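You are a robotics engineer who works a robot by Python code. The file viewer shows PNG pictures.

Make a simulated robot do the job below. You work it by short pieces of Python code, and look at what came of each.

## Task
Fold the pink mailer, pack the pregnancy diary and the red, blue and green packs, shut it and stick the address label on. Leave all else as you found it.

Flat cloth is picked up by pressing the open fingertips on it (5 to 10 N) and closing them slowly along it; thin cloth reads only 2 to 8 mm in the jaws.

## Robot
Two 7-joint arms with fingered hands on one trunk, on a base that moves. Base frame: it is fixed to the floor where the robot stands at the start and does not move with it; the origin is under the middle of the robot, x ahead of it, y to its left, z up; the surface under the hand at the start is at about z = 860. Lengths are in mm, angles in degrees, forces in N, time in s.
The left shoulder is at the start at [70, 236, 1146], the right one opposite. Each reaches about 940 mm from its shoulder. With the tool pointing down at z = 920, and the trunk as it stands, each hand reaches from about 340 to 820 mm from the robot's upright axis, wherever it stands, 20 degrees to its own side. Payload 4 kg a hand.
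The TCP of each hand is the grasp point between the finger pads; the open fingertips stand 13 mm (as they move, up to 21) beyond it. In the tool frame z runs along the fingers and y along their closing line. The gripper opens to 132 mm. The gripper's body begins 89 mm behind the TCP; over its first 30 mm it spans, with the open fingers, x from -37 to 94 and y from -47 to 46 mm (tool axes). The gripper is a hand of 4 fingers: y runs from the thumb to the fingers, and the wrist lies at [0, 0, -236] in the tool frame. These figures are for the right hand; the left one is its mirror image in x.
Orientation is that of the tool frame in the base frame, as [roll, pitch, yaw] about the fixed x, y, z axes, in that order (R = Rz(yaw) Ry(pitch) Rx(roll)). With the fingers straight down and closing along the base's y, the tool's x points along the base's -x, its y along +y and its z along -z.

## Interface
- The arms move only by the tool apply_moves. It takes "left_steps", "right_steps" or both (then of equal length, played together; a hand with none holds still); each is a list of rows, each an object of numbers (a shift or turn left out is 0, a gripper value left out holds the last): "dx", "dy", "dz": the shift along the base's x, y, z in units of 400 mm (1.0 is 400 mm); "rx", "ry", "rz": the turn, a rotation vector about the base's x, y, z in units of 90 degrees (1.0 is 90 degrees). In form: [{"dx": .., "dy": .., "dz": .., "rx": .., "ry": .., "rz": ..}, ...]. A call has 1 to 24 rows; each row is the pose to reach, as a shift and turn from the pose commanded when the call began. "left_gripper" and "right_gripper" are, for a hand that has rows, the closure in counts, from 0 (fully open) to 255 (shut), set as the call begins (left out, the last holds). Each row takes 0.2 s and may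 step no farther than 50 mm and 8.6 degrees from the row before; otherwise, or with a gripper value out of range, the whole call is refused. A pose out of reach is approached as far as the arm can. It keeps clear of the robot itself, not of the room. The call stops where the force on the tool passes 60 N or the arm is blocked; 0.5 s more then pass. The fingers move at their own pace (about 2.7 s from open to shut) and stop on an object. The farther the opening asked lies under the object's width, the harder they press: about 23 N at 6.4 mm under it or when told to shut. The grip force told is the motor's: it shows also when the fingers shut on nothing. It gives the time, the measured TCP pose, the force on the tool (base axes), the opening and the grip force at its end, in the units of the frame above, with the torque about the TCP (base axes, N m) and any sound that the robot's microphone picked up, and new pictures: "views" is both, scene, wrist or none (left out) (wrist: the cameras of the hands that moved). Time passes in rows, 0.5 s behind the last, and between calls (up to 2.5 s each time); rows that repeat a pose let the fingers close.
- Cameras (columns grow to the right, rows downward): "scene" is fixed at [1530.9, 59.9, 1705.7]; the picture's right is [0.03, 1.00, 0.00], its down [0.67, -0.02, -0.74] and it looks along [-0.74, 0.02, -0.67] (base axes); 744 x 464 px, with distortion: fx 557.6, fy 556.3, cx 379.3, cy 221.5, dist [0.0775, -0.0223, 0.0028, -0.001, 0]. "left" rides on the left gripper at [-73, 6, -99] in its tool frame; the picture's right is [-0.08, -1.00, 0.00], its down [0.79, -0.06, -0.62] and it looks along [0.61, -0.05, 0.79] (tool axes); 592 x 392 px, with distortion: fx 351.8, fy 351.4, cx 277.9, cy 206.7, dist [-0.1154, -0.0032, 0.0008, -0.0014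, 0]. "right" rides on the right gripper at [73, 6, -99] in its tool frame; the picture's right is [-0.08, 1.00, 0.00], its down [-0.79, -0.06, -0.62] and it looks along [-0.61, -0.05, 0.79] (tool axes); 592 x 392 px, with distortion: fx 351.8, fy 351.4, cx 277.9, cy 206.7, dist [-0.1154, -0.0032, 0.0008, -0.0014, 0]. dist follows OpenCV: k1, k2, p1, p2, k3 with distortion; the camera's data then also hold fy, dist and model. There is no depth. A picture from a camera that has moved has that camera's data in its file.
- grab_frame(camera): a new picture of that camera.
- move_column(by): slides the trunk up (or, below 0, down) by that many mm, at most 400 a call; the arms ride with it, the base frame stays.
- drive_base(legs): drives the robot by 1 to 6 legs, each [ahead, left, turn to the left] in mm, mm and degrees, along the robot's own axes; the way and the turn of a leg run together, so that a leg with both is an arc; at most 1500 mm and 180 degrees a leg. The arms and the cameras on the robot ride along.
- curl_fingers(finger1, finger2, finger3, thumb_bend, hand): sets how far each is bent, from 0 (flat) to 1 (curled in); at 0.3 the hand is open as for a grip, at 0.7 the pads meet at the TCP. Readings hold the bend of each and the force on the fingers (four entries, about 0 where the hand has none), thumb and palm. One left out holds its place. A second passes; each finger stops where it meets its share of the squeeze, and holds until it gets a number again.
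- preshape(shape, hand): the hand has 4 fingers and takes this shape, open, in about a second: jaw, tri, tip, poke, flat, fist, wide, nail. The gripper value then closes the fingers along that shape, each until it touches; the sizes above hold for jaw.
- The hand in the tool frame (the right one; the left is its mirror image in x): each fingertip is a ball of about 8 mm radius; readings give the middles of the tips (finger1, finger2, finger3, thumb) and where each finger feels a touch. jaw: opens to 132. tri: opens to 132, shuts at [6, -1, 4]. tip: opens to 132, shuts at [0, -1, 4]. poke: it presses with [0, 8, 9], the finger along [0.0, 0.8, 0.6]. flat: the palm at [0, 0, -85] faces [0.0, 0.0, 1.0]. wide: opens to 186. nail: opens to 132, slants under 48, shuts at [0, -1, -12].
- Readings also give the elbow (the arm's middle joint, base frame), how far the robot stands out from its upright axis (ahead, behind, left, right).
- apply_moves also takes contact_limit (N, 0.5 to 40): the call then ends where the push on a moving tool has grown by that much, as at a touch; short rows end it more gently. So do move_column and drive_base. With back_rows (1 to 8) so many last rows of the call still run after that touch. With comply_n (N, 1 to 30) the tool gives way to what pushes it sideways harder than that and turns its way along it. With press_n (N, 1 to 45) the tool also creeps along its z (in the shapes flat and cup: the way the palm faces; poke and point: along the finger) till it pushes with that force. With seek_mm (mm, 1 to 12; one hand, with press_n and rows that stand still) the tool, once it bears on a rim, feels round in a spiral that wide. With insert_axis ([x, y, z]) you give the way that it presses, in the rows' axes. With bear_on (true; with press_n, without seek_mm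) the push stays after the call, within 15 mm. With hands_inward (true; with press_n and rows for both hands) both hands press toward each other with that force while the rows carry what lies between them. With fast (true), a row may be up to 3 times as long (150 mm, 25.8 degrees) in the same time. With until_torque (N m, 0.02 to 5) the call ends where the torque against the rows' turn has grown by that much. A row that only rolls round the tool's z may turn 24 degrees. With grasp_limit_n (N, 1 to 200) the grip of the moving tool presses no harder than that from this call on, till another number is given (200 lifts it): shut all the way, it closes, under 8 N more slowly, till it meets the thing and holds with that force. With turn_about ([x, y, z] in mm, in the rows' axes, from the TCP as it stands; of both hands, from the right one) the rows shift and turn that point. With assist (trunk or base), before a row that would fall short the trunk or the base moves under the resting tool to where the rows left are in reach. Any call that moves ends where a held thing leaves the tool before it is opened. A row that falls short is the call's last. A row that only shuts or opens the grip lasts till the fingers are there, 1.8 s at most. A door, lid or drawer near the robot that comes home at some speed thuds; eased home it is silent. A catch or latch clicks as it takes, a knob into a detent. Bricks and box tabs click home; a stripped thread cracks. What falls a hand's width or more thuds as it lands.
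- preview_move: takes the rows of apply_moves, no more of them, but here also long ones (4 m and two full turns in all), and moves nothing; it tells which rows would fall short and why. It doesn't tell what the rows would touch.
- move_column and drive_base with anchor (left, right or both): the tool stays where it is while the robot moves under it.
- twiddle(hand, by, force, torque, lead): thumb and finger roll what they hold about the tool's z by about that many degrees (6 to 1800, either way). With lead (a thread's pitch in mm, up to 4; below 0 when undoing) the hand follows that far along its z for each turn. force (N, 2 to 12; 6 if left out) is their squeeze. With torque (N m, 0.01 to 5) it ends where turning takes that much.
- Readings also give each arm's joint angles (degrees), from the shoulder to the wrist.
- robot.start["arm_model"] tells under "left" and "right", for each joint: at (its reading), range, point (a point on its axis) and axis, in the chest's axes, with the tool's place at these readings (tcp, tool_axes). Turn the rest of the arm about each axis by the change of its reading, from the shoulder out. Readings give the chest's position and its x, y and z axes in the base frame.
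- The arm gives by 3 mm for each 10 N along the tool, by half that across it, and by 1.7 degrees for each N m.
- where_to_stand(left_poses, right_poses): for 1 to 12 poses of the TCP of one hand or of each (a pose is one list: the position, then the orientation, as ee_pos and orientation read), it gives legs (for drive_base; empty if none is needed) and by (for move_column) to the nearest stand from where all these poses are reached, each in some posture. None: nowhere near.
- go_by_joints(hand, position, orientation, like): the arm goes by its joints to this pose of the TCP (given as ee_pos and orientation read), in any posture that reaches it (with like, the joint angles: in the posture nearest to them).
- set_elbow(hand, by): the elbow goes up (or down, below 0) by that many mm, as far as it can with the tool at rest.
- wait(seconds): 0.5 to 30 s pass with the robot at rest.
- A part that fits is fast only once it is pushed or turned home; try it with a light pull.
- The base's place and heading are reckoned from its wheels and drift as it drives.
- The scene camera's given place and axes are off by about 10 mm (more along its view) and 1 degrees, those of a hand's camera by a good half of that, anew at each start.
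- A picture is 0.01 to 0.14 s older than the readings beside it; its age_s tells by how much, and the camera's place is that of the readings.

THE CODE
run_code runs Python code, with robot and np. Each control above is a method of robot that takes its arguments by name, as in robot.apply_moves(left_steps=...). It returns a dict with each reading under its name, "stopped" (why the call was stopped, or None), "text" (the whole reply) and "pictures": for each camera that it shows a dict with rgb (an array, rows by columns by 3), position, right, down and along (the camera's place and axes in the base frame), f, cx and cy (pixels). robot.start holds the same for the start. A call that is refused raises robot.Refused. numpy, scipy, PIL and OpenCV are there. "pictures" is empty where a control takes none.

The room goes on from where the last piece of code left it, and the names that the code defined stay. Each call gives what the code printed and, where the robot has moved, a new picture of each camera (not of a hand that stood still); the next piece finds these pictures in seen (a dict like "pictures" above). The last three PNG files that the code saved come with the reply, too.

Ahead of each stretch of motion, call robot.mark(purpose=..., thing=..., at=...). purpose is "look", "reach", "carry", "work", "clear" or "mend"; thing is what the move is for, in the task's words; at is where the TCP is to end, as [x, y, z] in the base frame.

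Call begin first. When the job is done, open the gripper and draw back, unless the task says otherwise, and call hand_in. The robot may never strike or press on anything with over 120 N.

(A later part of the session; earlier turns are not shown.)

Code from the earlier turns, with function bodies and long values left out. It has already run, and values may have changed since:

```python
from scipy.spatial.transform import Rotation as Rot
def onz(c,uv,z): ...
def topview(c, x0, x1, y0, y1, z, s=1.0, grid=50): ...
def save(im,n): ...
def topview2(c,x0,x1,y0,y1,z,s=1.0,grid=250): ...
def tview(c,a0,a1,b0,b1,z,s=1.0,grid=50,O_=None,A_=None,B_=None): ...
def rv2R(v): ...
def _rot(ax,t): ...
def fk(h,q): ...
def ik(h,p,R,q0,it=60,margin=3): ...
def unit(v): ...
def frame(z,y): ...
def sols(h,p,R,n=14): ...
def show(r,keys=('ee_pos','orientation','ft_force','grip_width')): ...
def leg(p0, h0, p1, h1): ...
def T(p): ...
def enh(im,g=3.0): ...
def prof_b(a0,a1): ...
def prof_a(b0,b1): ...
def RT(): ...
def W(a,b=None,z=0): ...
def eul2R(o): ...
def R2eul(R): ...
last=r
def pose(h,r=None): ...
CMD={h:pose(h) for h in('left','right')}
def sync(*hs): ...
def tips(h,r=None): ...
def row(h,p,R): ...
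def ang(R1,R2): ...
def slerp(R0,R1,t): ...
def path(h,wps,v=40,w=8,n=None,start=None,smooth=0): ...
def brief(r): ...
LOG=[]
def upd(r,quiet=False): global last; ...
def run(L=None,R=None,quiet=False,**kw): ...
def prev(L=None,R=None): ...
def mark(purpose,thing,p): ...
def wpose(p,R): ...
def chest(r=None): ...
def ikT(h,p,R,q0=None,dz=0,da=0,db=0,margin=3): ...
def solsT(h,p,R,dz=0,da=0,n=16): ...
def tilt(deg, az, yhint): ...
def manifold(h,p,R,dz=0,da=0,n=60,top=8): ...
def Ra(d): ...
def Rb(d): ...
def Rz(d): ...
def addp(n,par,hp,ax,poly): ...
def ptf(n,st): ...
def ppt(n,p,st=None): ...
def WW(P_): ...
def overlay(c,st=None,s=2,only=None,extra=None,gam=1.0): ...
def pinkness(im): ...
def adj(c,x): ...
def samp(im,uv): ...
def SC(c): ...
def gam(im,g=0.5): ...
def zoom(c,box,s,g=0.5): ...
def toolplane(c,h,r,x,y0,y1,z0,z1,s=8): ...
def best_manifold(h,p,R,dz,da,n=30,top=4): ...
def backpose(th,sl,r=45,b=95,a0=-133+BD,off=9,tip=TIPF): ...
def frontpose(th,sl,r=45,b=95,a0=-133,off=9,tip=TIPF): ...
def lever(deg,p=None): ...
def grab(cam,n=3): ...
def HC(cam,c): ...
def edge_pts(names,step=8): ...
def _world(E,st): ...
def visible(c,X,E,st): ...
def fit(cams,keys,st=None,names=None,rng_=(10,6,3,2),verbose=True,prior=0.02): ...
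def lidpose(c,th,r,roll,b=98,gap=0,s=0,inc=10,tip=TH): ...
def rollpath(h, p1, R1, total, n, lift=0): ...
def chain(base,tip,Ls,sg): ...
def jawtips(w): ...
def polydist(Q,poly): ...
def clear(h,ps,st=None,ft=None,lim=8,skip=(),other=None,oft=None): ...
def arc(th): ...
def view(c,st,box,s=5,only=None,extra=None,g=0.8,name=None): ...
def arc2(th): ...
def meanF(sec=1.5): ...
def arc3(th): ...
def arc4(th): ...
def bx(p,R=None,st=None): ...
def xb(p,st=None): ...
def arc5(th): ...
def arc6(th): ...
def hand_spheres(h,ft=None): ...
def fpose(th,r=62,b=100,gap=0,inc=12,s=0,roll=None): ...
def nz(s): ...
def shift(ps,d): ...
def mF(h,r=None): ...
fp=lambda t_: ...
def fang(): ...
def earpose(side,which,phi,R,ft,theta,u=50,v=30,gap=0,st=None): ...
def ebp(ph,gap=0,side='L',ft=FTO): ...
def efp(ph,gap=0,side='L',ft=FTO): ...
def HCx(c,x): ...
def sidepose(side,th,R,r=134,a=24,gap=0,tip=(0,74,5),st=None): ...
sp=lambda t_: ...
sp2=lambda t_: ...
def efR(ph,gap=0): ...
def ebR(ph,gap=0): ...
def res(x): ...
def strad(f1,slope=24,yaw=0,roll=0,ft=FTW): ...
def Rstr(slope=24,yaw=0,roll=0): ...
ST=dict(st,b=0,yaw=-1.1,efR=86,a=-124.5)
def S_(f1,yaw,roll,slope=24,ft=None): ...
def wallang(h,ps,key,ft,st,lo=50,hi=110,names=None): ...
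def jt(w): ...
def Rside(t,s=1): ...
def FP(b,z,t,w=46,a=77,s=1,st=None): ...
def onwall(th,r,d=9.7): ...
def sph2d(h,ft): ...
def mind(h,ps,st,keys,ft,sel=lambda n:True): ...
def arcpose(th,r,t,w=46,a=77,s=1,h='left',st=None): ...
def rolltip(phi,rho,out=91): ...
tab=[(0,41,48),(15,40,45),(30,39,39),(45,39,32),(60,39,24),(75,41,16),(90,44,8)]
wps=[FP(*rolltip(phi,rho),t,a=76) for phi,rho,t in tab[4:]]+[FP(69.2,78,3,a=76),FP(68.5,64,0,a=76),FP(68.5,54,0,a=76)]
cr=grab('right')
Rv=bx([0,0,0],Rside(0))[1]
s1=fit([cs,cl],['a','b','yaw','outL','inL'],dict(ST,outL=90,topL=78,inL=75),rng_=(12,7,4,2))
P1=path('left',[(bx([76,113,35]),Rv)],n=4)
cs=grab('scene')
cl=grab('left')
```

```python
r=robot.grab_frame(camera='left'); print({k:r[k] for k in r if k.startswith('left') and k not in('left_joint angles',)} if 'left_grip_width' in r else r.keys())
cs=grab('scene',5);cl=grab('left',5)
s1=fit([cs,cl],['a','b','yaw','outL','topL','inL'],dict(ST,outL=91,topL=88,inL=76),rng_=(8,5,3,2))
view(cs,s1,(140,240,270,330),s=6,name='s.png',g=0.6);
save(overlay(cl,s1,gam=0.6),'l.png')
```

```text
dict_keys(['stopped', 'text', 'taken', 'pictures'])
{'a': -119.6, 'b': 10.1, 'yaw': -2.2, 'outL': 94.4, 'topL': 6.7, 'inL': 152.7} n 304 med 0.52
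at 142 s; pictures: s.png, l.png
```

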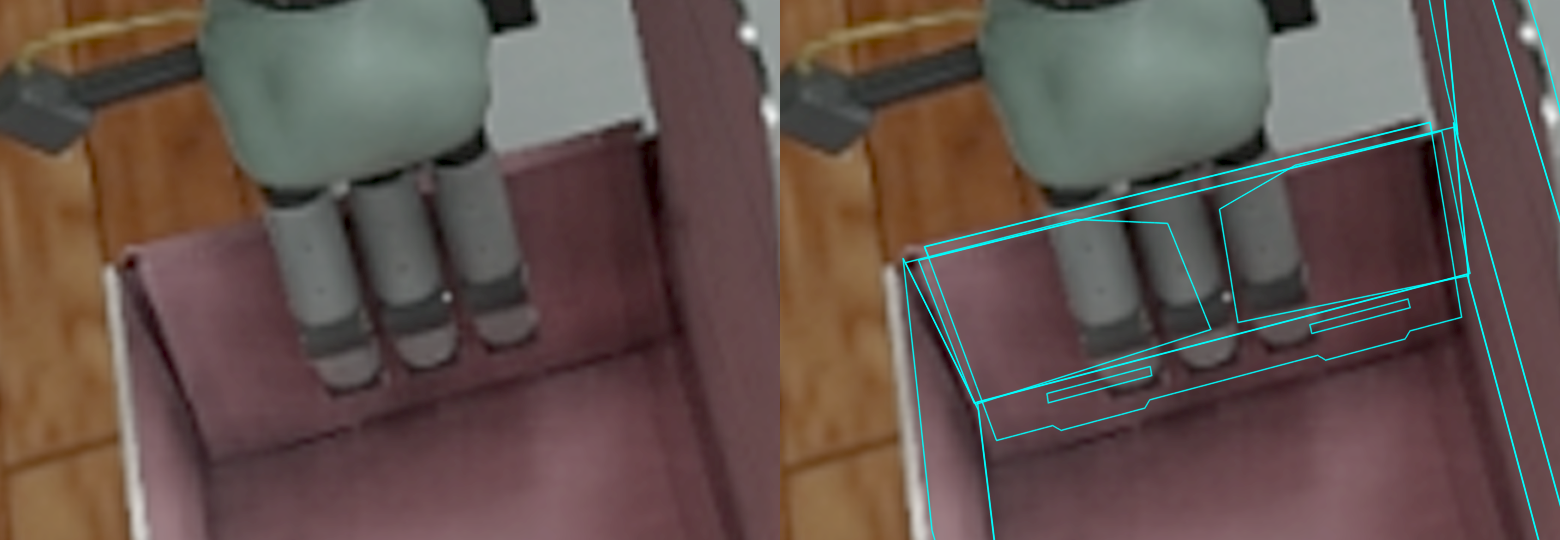

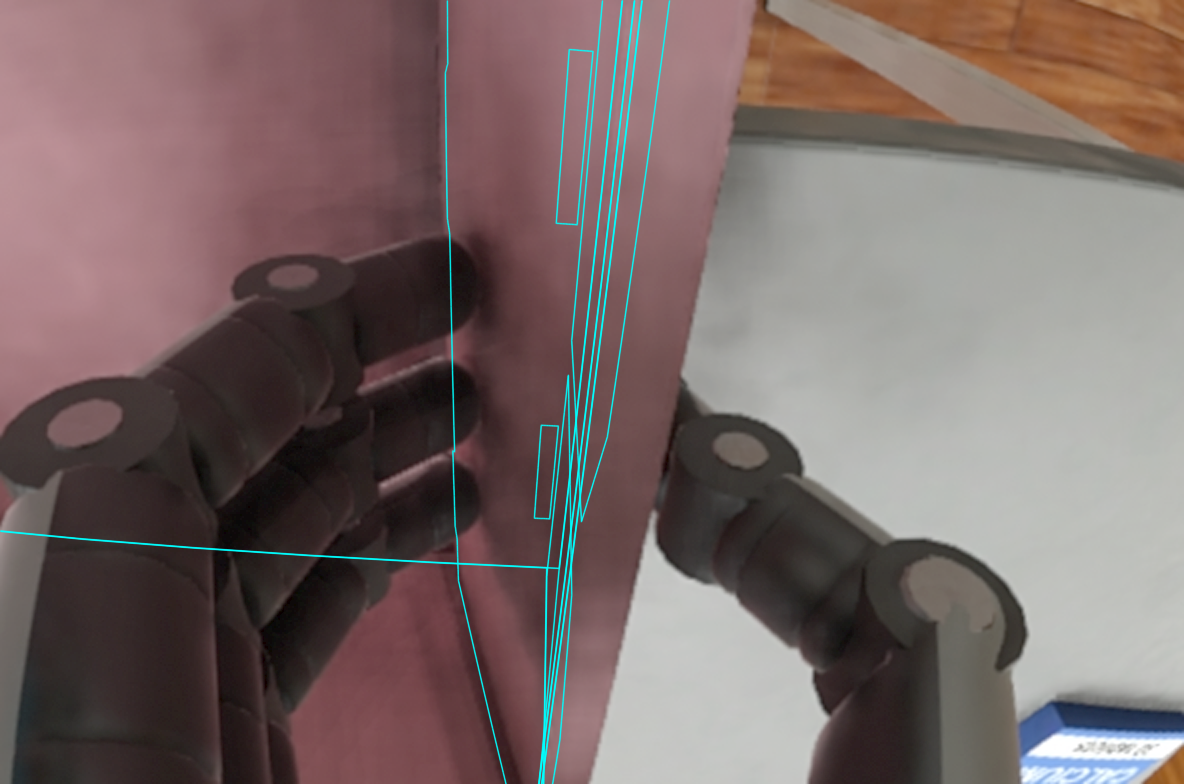

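```python
sync('left')
p,R=CMD['left']; piv=p+R@np.array([0,-9,3.4])
ax=Rz(ST['yaw'])@np.array([1.,0,0]); bb=Rz(ST['yaw'])@np.array([0,1.,0])
def rotabout(ps,piv,ax,deg):
    Q=Rot.from_rotvec(np.array(ax)*np.radians(deg)).as_matrix(); return piv+Q@(ps[0]-piv),Q@ps[1]
e=shift(rotabout((p,R),piv,ax,-9),bb*3.5+[0,0,0.5]); print(e[1].round(2))
P1=path('left',[e],n=5)
mark('work','pink mailer: press left inner wall against the ears',P1[-1][0])
run(L=P1,left_gripper=255,grasp_limit_n=26)
print([xb(x).round(1).tolist() for x in tips('left')])
cs=grab('scene');cl=grab('left')
save(zoom(cs,(130,180,330,464),4,0.7),'s.png'); save(zoom(cl,(0,0,592,392),2,0.7),'l.png')
```

```text
[[ 1.  -0.  -0. ]
 [-0.  -1.  -0.1]
 [ 0.   0.1 -1. ]]
t=143.8 stopped: None {'left_touch': [[-23.2, 6.3, 3.5], [-0.8, 6.9, 3.1], [23.4, 5.7, 3.2], [-0.3, -2.5, 0.5]], 'right_touch': [[23.3, 83.9, -11.7], [1.6, 82.1, -1.2], None, [1.9, -80.0, -16.7]], "left joints allow a turn about the tool's z of": [250.0, -100.0]}
  L p [-41.4 123.7  36.7] z [0.0, -0.15, -0.99] y [-0.02, -0.99, 0.15] F [-0.   2.4 -0.6] w 14.1 g 23.4 ff [3.4, 4.6, 4.9, 0.1, 14.9, 0.0] q [94, 36, -117, 113, -57, -5, 73]
  R p [ -46.5 -107.2   37.6] z [0.08, 0.91, -0.4] y [0.99, -0.1, -0.02] F [-0.1 -2.7  0.4] w 162.2 g 0.1 ff [1.3, 0.4, 0.1, 0.0, 1.1, 0.0] q [41, 62, -77, 103, -24, 28, 128]
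[[54.0, 104.7, 34.6], [75.9, 105.8, 36.2], [100.1, 105.7, 34.9], [76.5, 127.9, 35.1]]
at 144 s; pictures: scene, left, s.png, l.png
```

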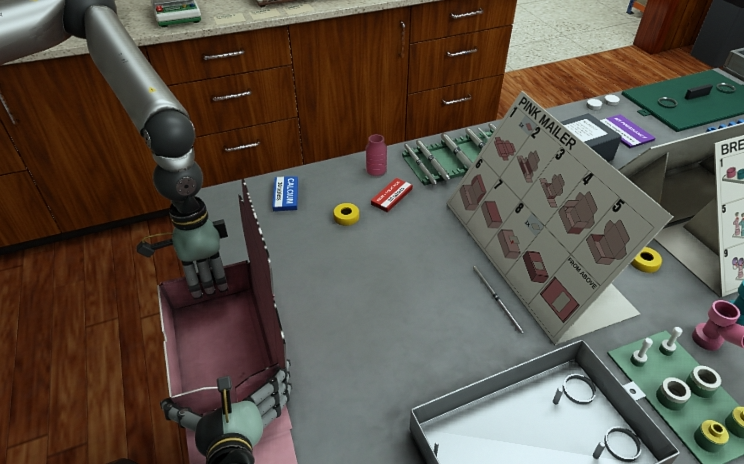

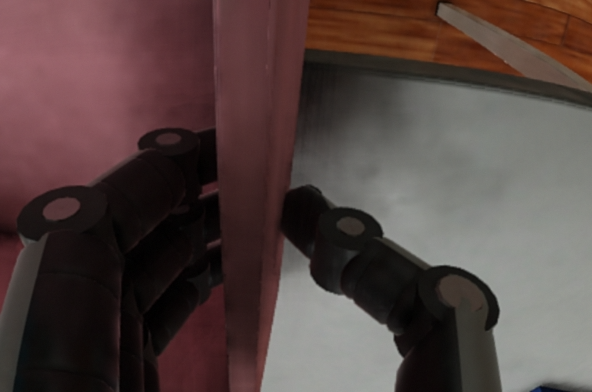

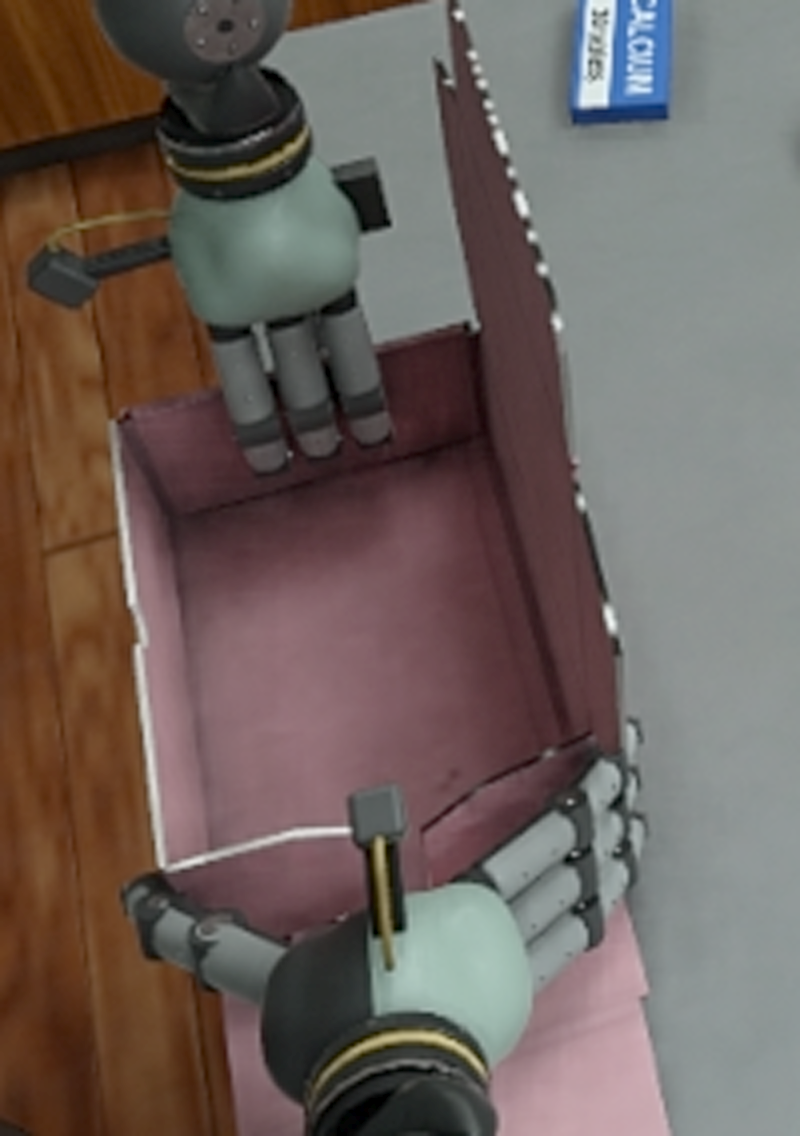

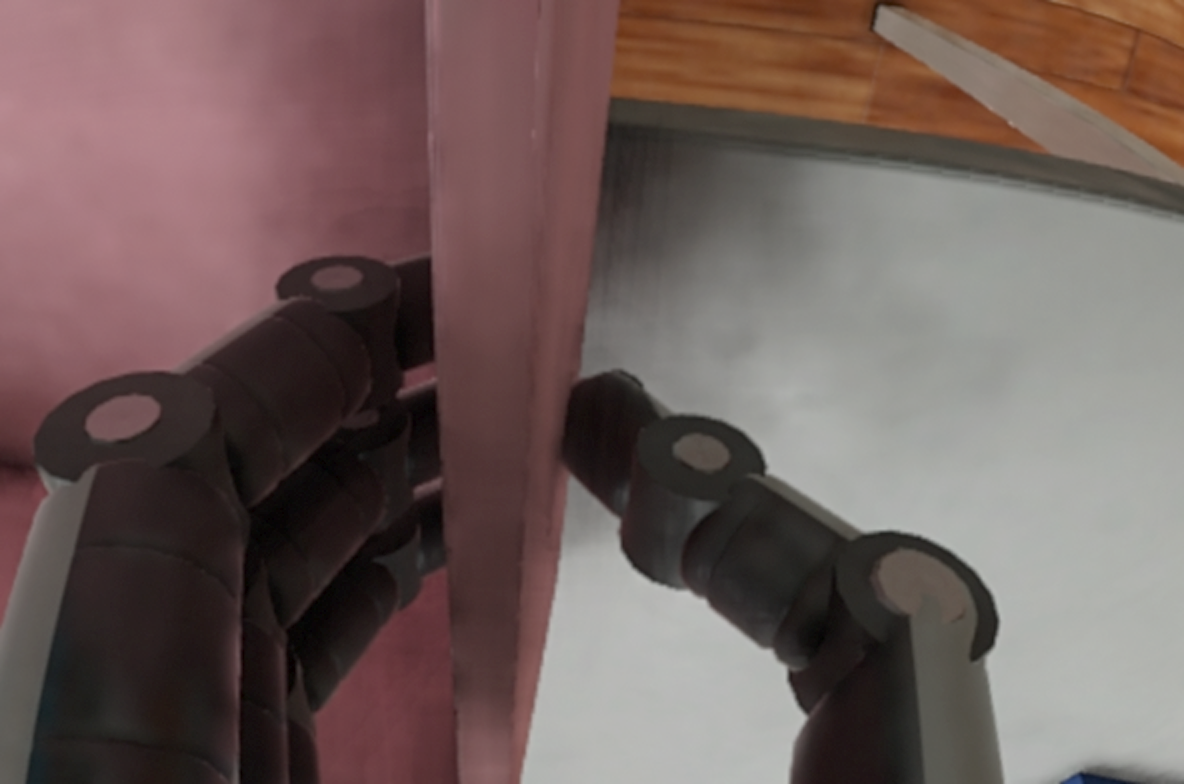

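```python
sync('left')
p,R=CMD['left']; piv=p+R@np.array([0,2,2.])
e=shift(rotabout((p,R),piv,ax,13),bb*1.5+[0,0,-5]); print(e[1].round(2))
P1=path('left',[e],n=5)
mark('work','pink mailer: press left tabs into slots',P1[-1][0])
run(L=P1)
print([xb(x).round(1).tolist() for x in tips('left')])
print([l for l in last['text'].split('\n') if 'sound' in l or 'click' in l or 'hear' in l])
cs=grab('scene');cl=grab('left')
save(zoom(cs,(130,180,330,464),4,0.7),'s.png'); save(zoom(cl,(0,0,592,392),2,0.7),'l.png')
```

```text
[[ 1.  -0.   0. ]
 [-0.  -1.   0.1]
 [ 0.  -0.1 -1. ]]
t=145.3 stopped: None {'left_touch': [[-23.0, 5.7, 3.4], [0.0, 5.9, 3.9], [22.8, 5.9, 3.6], [-0.5, -3.5, 1.1]], 'right_touch': [[23.6, 83.4, -10.2], None, None, [1.4, -80.2, -15.2]], "left joints allow a turn about the tool's z of": [260.0, -90.0]}
  L p [-39.4 121.1  36.1] z [0.01, 0.07, -1.0] y [-0.02, -1.0, -0.07] F [-1.2 -1.5  7. ] w 11.8 g 23.2 ff [4.8, 6.7, 6.7, 0.1, 17.3, 0.1] q [95, 24, -118, 110, -68, -5, 82]
  R p [ -46.8 -107.2   37.4] z [0.08, 0.91, -0.4] y [0.99, -0.1, -0.02] F [ 1.3  0.4 -0.9] w 162.2 g 0.4 ff [1.1, 0.2, 0.1, 0.0, 0.5, 0.1] q [41, 62, -77, 103, -24, 28, 128]
[[55.7, 104.7, 31.0], [78.5, 106.0, 31.4], [102.4, 105.6, 32.1], [79.1, 126.5, 35.3]]
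[]
at 145 s; pictures: scene, left, s.png, l.png
```

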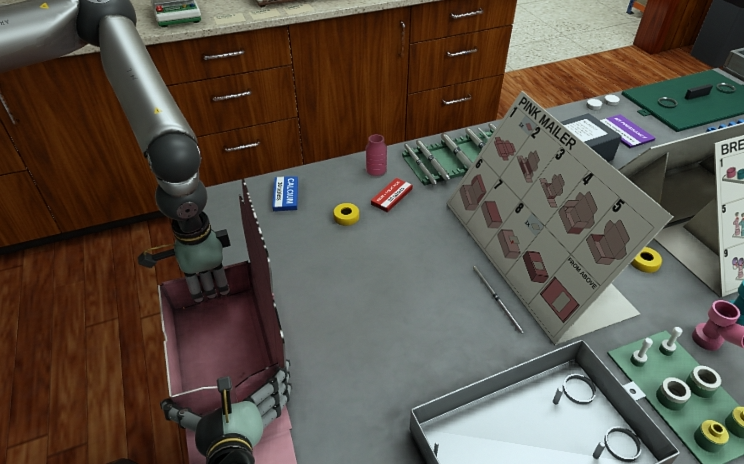

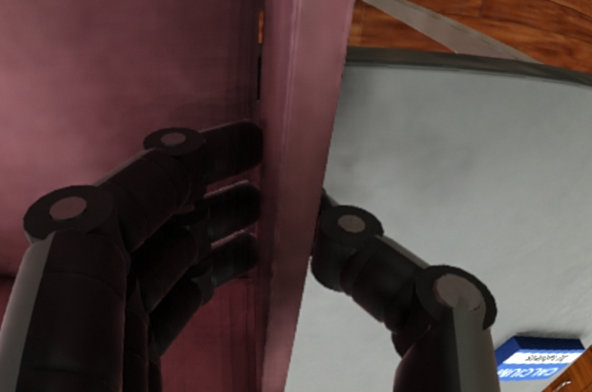

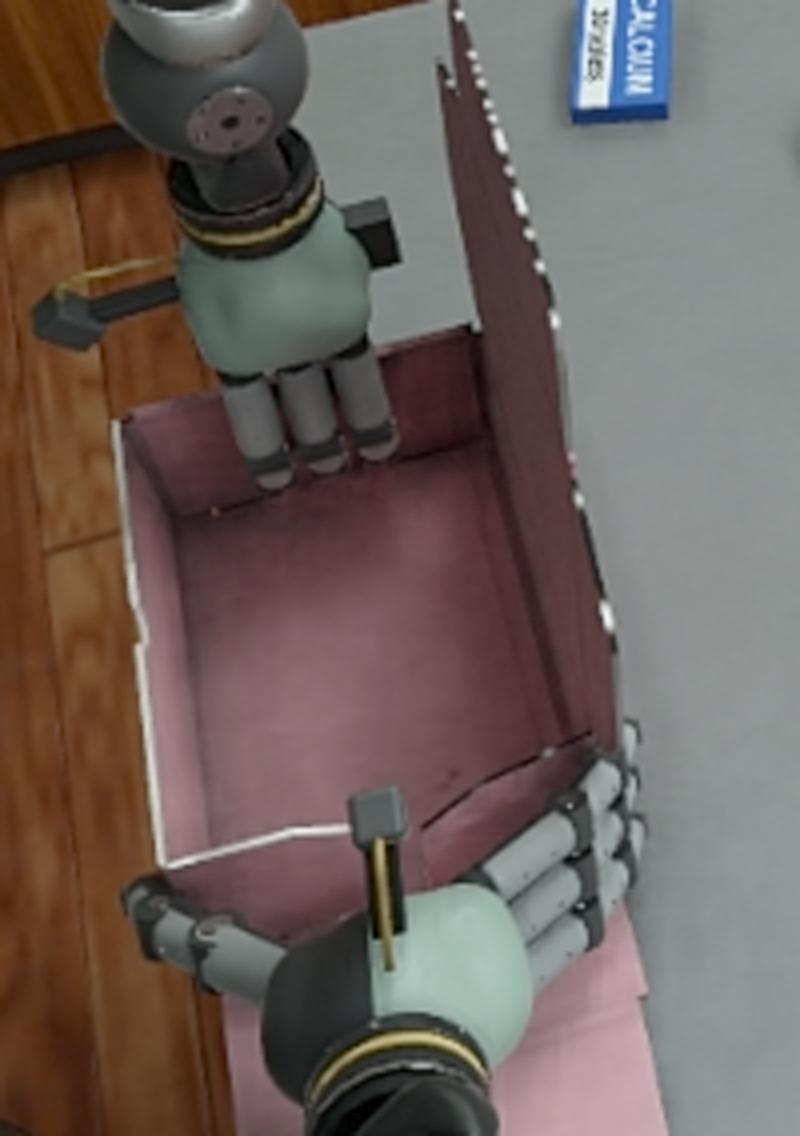

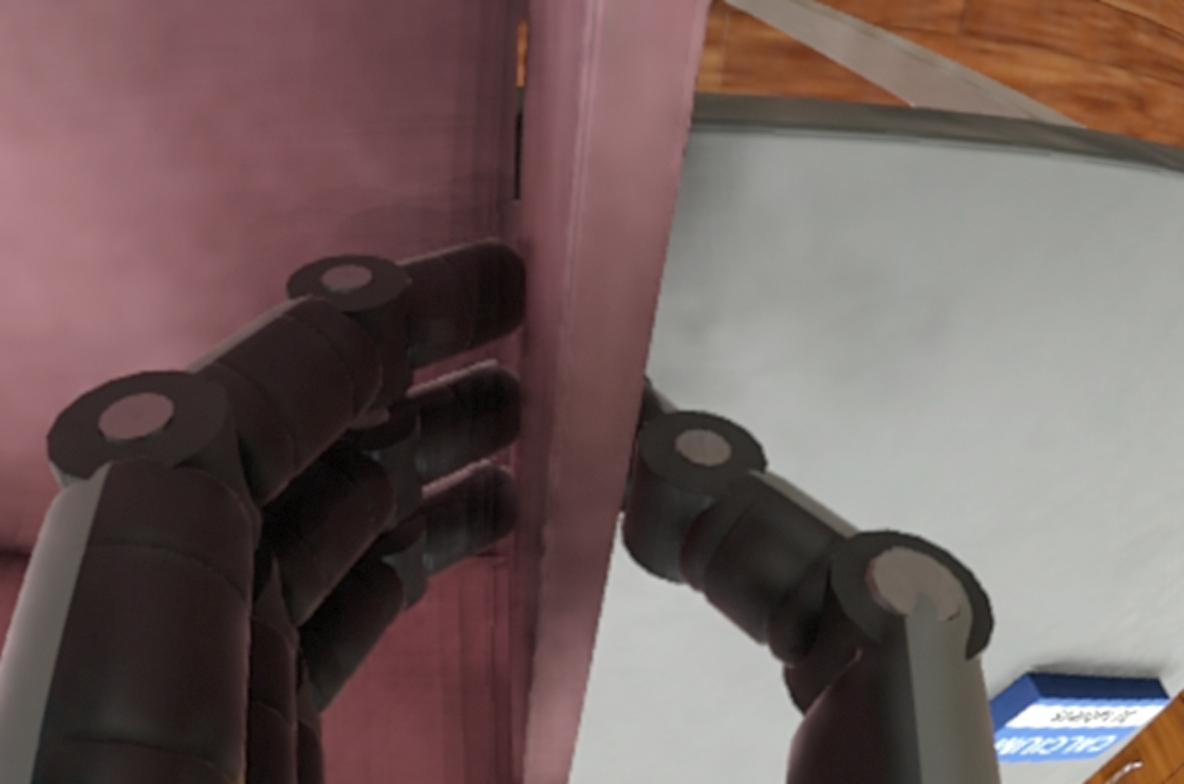

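```python
cs=grab('scene',8);cl=grab('left',6)
print(set(k for r in LOG for k in r)-set(robot.start))
save(zoom(cs,(155,255,260,320),12,0.55),'s.png'); save(zoom(cl,(220,0,360,130),8,0.6),'l.png')
```

```text
{'left_touch', 'right_mean force', 'stopped in row 8 (right hand)', "right joints allow a turn about the tool's z of", 'right_still pressing with', "left joints allow a turn about the tool's z of", 'left_still pressing with', 'stopped in row 5 (right hand)', 'right_touch', 'left_mean force', 'stopped in row 8 (left hand)'}
at 145 s; pictures: s.png, l.png
```

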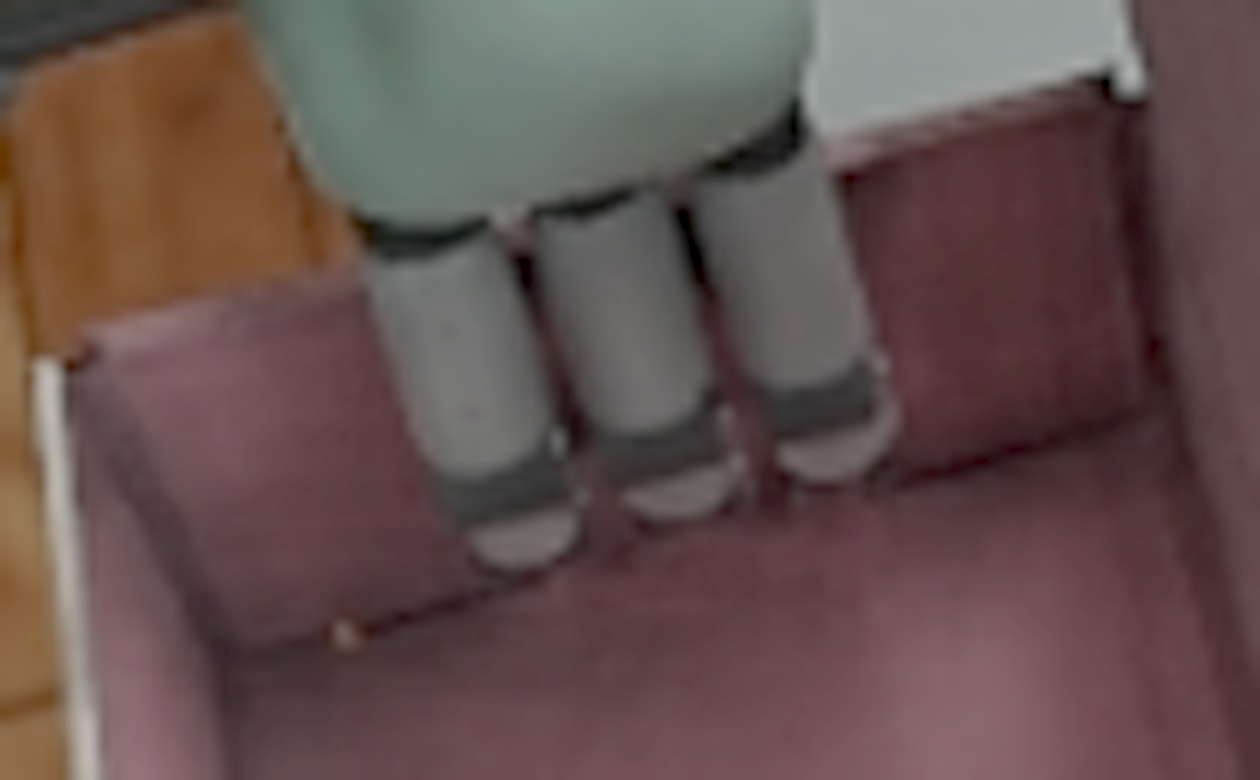

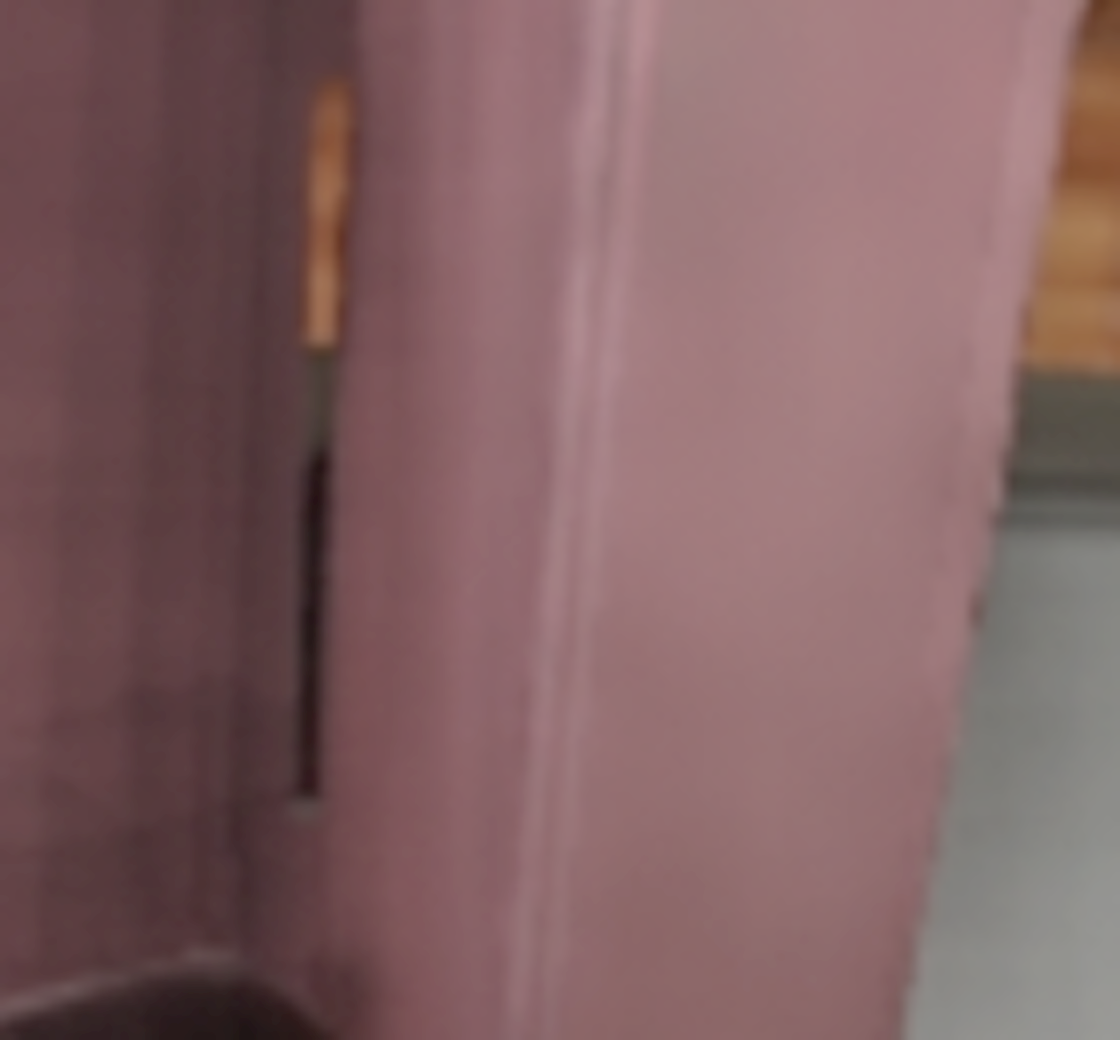

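```python
p,R=CMD['left']; piv=p+R@np.array([0,2,2.])
e=shift(rotabout((p,R),piv,ax,6),bb*1.0+[0,0,-5])
P1=path('left',[e],n=4)
mark('work','pink mailer: press left tabs into slots',P1[-1][0])
run(L=P1)
print([xb(x).round(1).tolist() for x in tips('left')])
cs=grab('scene',5);cl=grab('left',5)
save(zoom(cs,(155,255,260,320),10,0.55),'s.png'); save(zoom(cl,(120,0,400,392),3,0.6),'l.png')
```

```text
t=146.5 stopped: None {'left_touch': [[-23.2, 6.0, 3.8], [0.3, 6.2, 4.1], [24.2, 5.4, 4.4], [0.0, -5.2, 1.1]], 'right_touch': [[24.5, 83.3, -10.6], None, None, [1.3, -80.3, -15.6]], "left joints allow a turn about the tool's z of": [270.0, -90.0]}
  L p [-40.8 121.2  35.3] z [0.02, 0.17, -0.99] y [-0.02, -0.98, -0.17] F [-3.2 -1.9 18.3] w 11.8 g 23.3 ff [6.7, 8.5, 8.1, 0.0, 21.5, 0.0] q [95, 18, -118, 107, -72, -5, 86]
  R p [ -47.1 -107.4   37.5] z [0.08, 0.91, -0.4] y [0.99, -0.1, -0.02] F [ 0.5 -0.1 -0.6] w 162.2 g 0.2 ff [1.0, 0.1, 0.0, 0.0, 0.3, 0.0] q [41, 62, -77, 102, -24, 28, 128]
[[54.7, 106.0, 30.6], [77.7, 106.0, 30.2], [100.6, 105.8, 29.9], [77.9, 126.8, 35.0]]
at 147 s; pictures: scene, left, s.png, l.png
```

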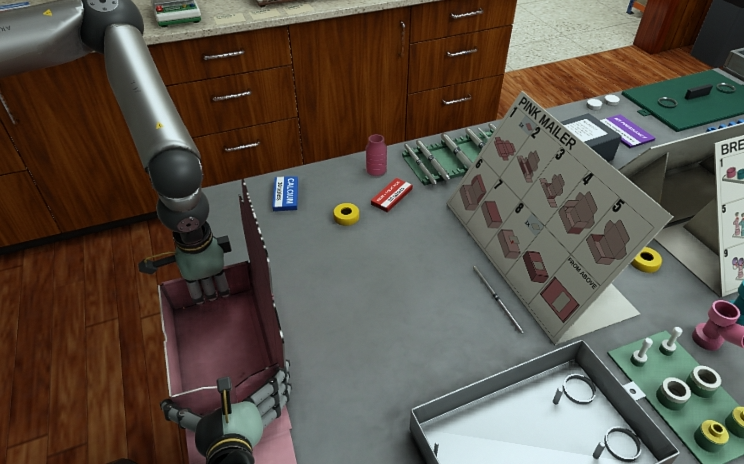

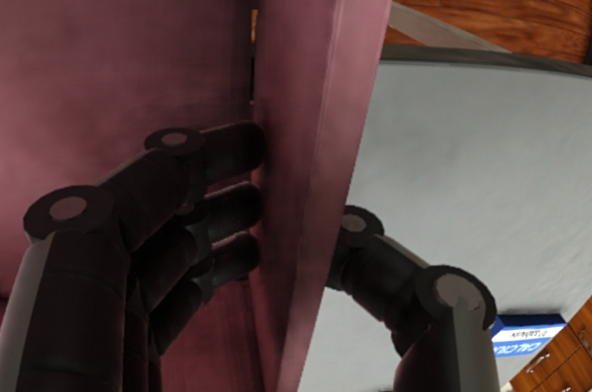

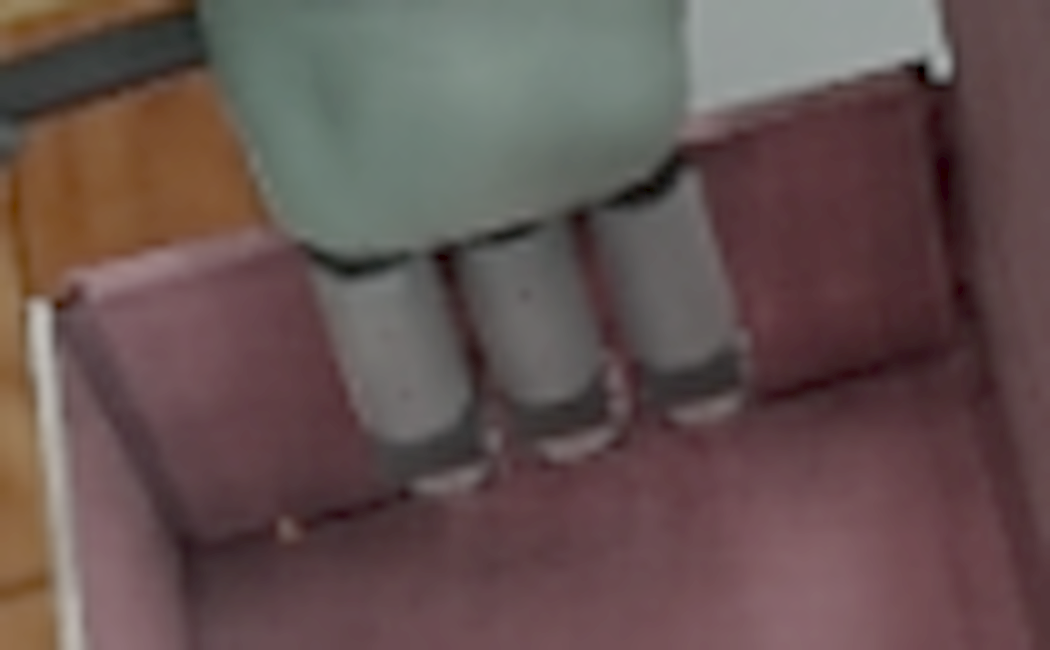

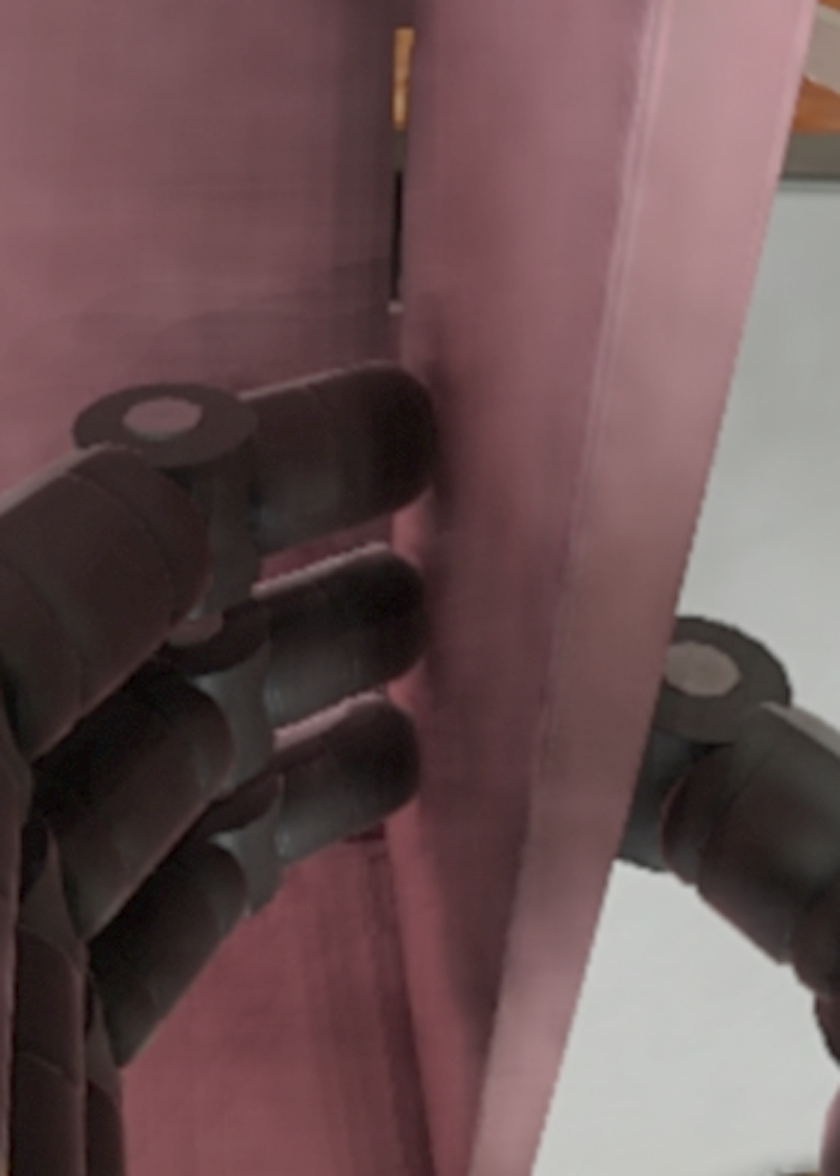

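```python
import re
for r in LOG:
    m=[l for l in r['text'].split('\n') if re.search('sound|click|hear|thud|micro',l,re.I)]
    if m: print(r['t'],m)
print(LOG[-3]['text'][-700:])
cl=grab('left',10)
im=cl['rgb'].astype(float)
for y in (15,25,35,50,65,80,95):
    print(y,np.round(im[y-2:y+3,244:262].mean(0)[:,1]).astype(int).tolist())
for u in [(251,25),(257,25),(250,80),(254,80)]:
    print(u,xb(T(onz(cl,u,863.6)[0])).round(1))
print('cam',xb(T(cl['position'])).round(1))
for v in (30,100,200,300,380):
    row_=im[v-2:v+3].mean(0)
    print(v)
    g=row_[:,1]; d=np.abs(g[2:]-g[:-2]); idx=[i+1 for i in range(240,400) if d[i]>4 and d[i]>=d[i-1] and d[i]>=d[i+1]]
    print([(i,xb(T(onz(cl,(i,v),937.3)[0])).round(1)[:2].tolist()) for i in idx])
cr=grab('right',6); save(zoom(cr,(0,150,300,290),4,0.9),'r.png')
```

```text
right_bend: [0.13, 0.16, 0.16, 0.03]
right_finger forces: [1.3, 0.4, 0.1, 0.0, 1.1, 0.0]
right_fingertips: [[23.5, 92.1, -6.8], [0.7, 89.3, -4.2], [-22.6, 89.1, -4.1], [0.4, -91.7, -6.5]]
right_touch: [[23.3, 83.9, -11.7], [1.6, 82.1, -1.2], -, [1.9, -80.0, -16.7]]
right_joint angles: [40.6, 61.9, -77.3, 102.8, -23.9, 27.6, 127.9]
right_elbow: [1498.5, -225.1, 1182.3]
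left joints allow a turn about the tool's z of: [250.0, -100.0]
trunk travel left (down, up): [-803.0, 137.0]
robot x, y, heading: [1078.0, -599.7, 111.1]
stands out: [546.0, 288.0, 493.0, 603.0]
chest position: [1077.4, -596.0, 1322.1]
chest axes: [[-0.3594, 0.9332, -0.0033], [-0.9332, -0.3594, 0.0005], [-0.0007, 0.0032, 1.0]]
15 [19, 19, 19, 18, 18, 17, 16, 25, 44, 54, 58, 58, 44, 29, 22, 23, 25, 26]
25 [20, 20, 19, 18, 18, 17, 16, 30, 53, 60, 55, 40, 28, 25, 28, 29, 29, 30]
35 [21, 20, 18, 18, 17, 15, 17, 43, 76, 77, 58, 31, 23, 25, 27, 27, 28, 29]
50 [19, 17, 17, 16, 16, 16, 17, 18, 21, 21, 20, 20, 25, 27, 28, 30, 30, 30]
65 [18, 17, 16, 16, 15, 15, 14, 8, 2, 4, 18, 29, 31, 31, 32, 32, 33, 33]
80 [18, 17, 18, 18, 18, 16, 11, 5, 5, 11, 22, 28, 29, 30, 31, 32, 32, 32]
95 [14, 14, 14, 14, 15, 13, 8, 6, 11, 21, 25, 27, 28, 30, 31, 31, 31, 31]
(251, 25) [ 25.7 112.2   3.6]
(257, 25) [ 25.7 114.2   3.6]
(250, 80) [ 44.1 112.2   3.6]
(254, 80) [ 44.1 113.6   3.6]
cam [  2.1  98.9 124.8]
30
[(251, [12.0, 104.1]), (254, [12.0, 104.5]), (332, [11.6, 114.8]), (337, [11.6, 115.5]), (339, [11.6, 115.8]), (381, [11.3, 121.8]), (386, [11.2, 122.6]), (397, [11.1, 124.2])]
100
[(249, [21.4, 104.0]), (322, [21.5, 114.8]), (326, [21.5, 115.4]), (329, [21.5, 115.8]), (370, [21.5, 122.4])]
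200
[(306, [40.2, 114.4]), (346, [40.7, 122.0])]
300
[(244, [67.8, 103.2]), (252, [68.1, 105.0]), (291, [69.7, 114.2]), (321, [71.0, 121.6]), (353, [72.6, 130.1])]
380
[(263, [110.6, 108.9]), (278, [112.1, 113.7]), (300, [114.5, 121.1]), (393, [128.5, 158.3])]
at 147 s; pictures: r.png
```

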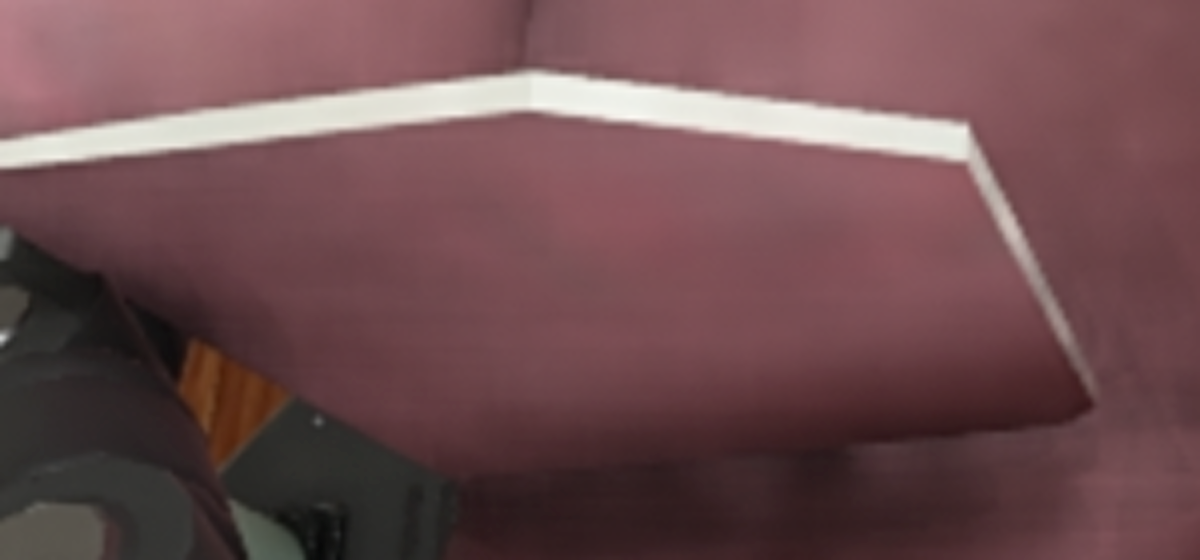

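```python
u=onz(cr,[(170,150+90/4),(170,150+130/4)],860+70); print(np.linalg.norm(u[0]-u[1]))
p,R=CMD['left']; piv=p+R@np.array([0,2,2.])
e=shift(rotabout((p,R),piv,ax,5),[0.5,0,-5])
P1=path('left',[e],n=3)
mark('work','pink mailer: press left tabs into slots',P1[-1][0])
run(L=P1)
print([xb(x).round(1).tolist() for x in tips('left')])
cs=grab('scene',5);cl=grab('left',5)
save(zoom(cs,(155,255,260,320),10,0.55),'s.png'); save(zoom(cl,(120,0,400,392),3,0.6),'l.png')
```

```text
3.1685526944706877
t=148.0 stopped: stopped in row 3 (right hand): the held thing left the tool; the commanded pose is now the measured one {'left_touch': [[-22.7, 3.9, 4.6], [0.3, 4.6, 5.3], [23.2, 5.3, 4.9], [0.6, -4.9, 0.8]], 'right_touch': [[23.7, 82.6, -11.9], None, None, None], "left joints allow a turn about the tool's z of": [270.0, -80.0], 'heard': 'click, click', 'stopped in row 3 (right hand)': 'the held thing left the tool; the commanded pose is now the measured one'}
  L p [-40.4 119.6  34.7] z [0.02, 0.25, -0.97] y [-0.02, -0.97, -0.25] F [-0.8 -0.4  4.4] w 11.2 g 23.1 ff [5.6, 7.1, 6.9, 0.0, 19.3, 0.0] q [96, 12, -121, 104, -74, -2, 89]
  R p [ -46.1 -106.3   37.7] z [0.08, 0.91, -0.41] y [0.99, -0.1, -0.02] F [-1.1 -0.6 -1.5] w 166.2 g 0.1 ff [0.6, 0.0, 0.0, 0.0, 0.2, 0.0] q [41, 62, -77, 103, -24, 28, 128]
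[[55.1, 104.8, 29.3], [78.1, 104.9, 28.8], [101.1, 105.3, 29.7], [78.1, 127.0, 34.6]]
at 148 s; pictures: scene, right, left, s.png, l.png
```

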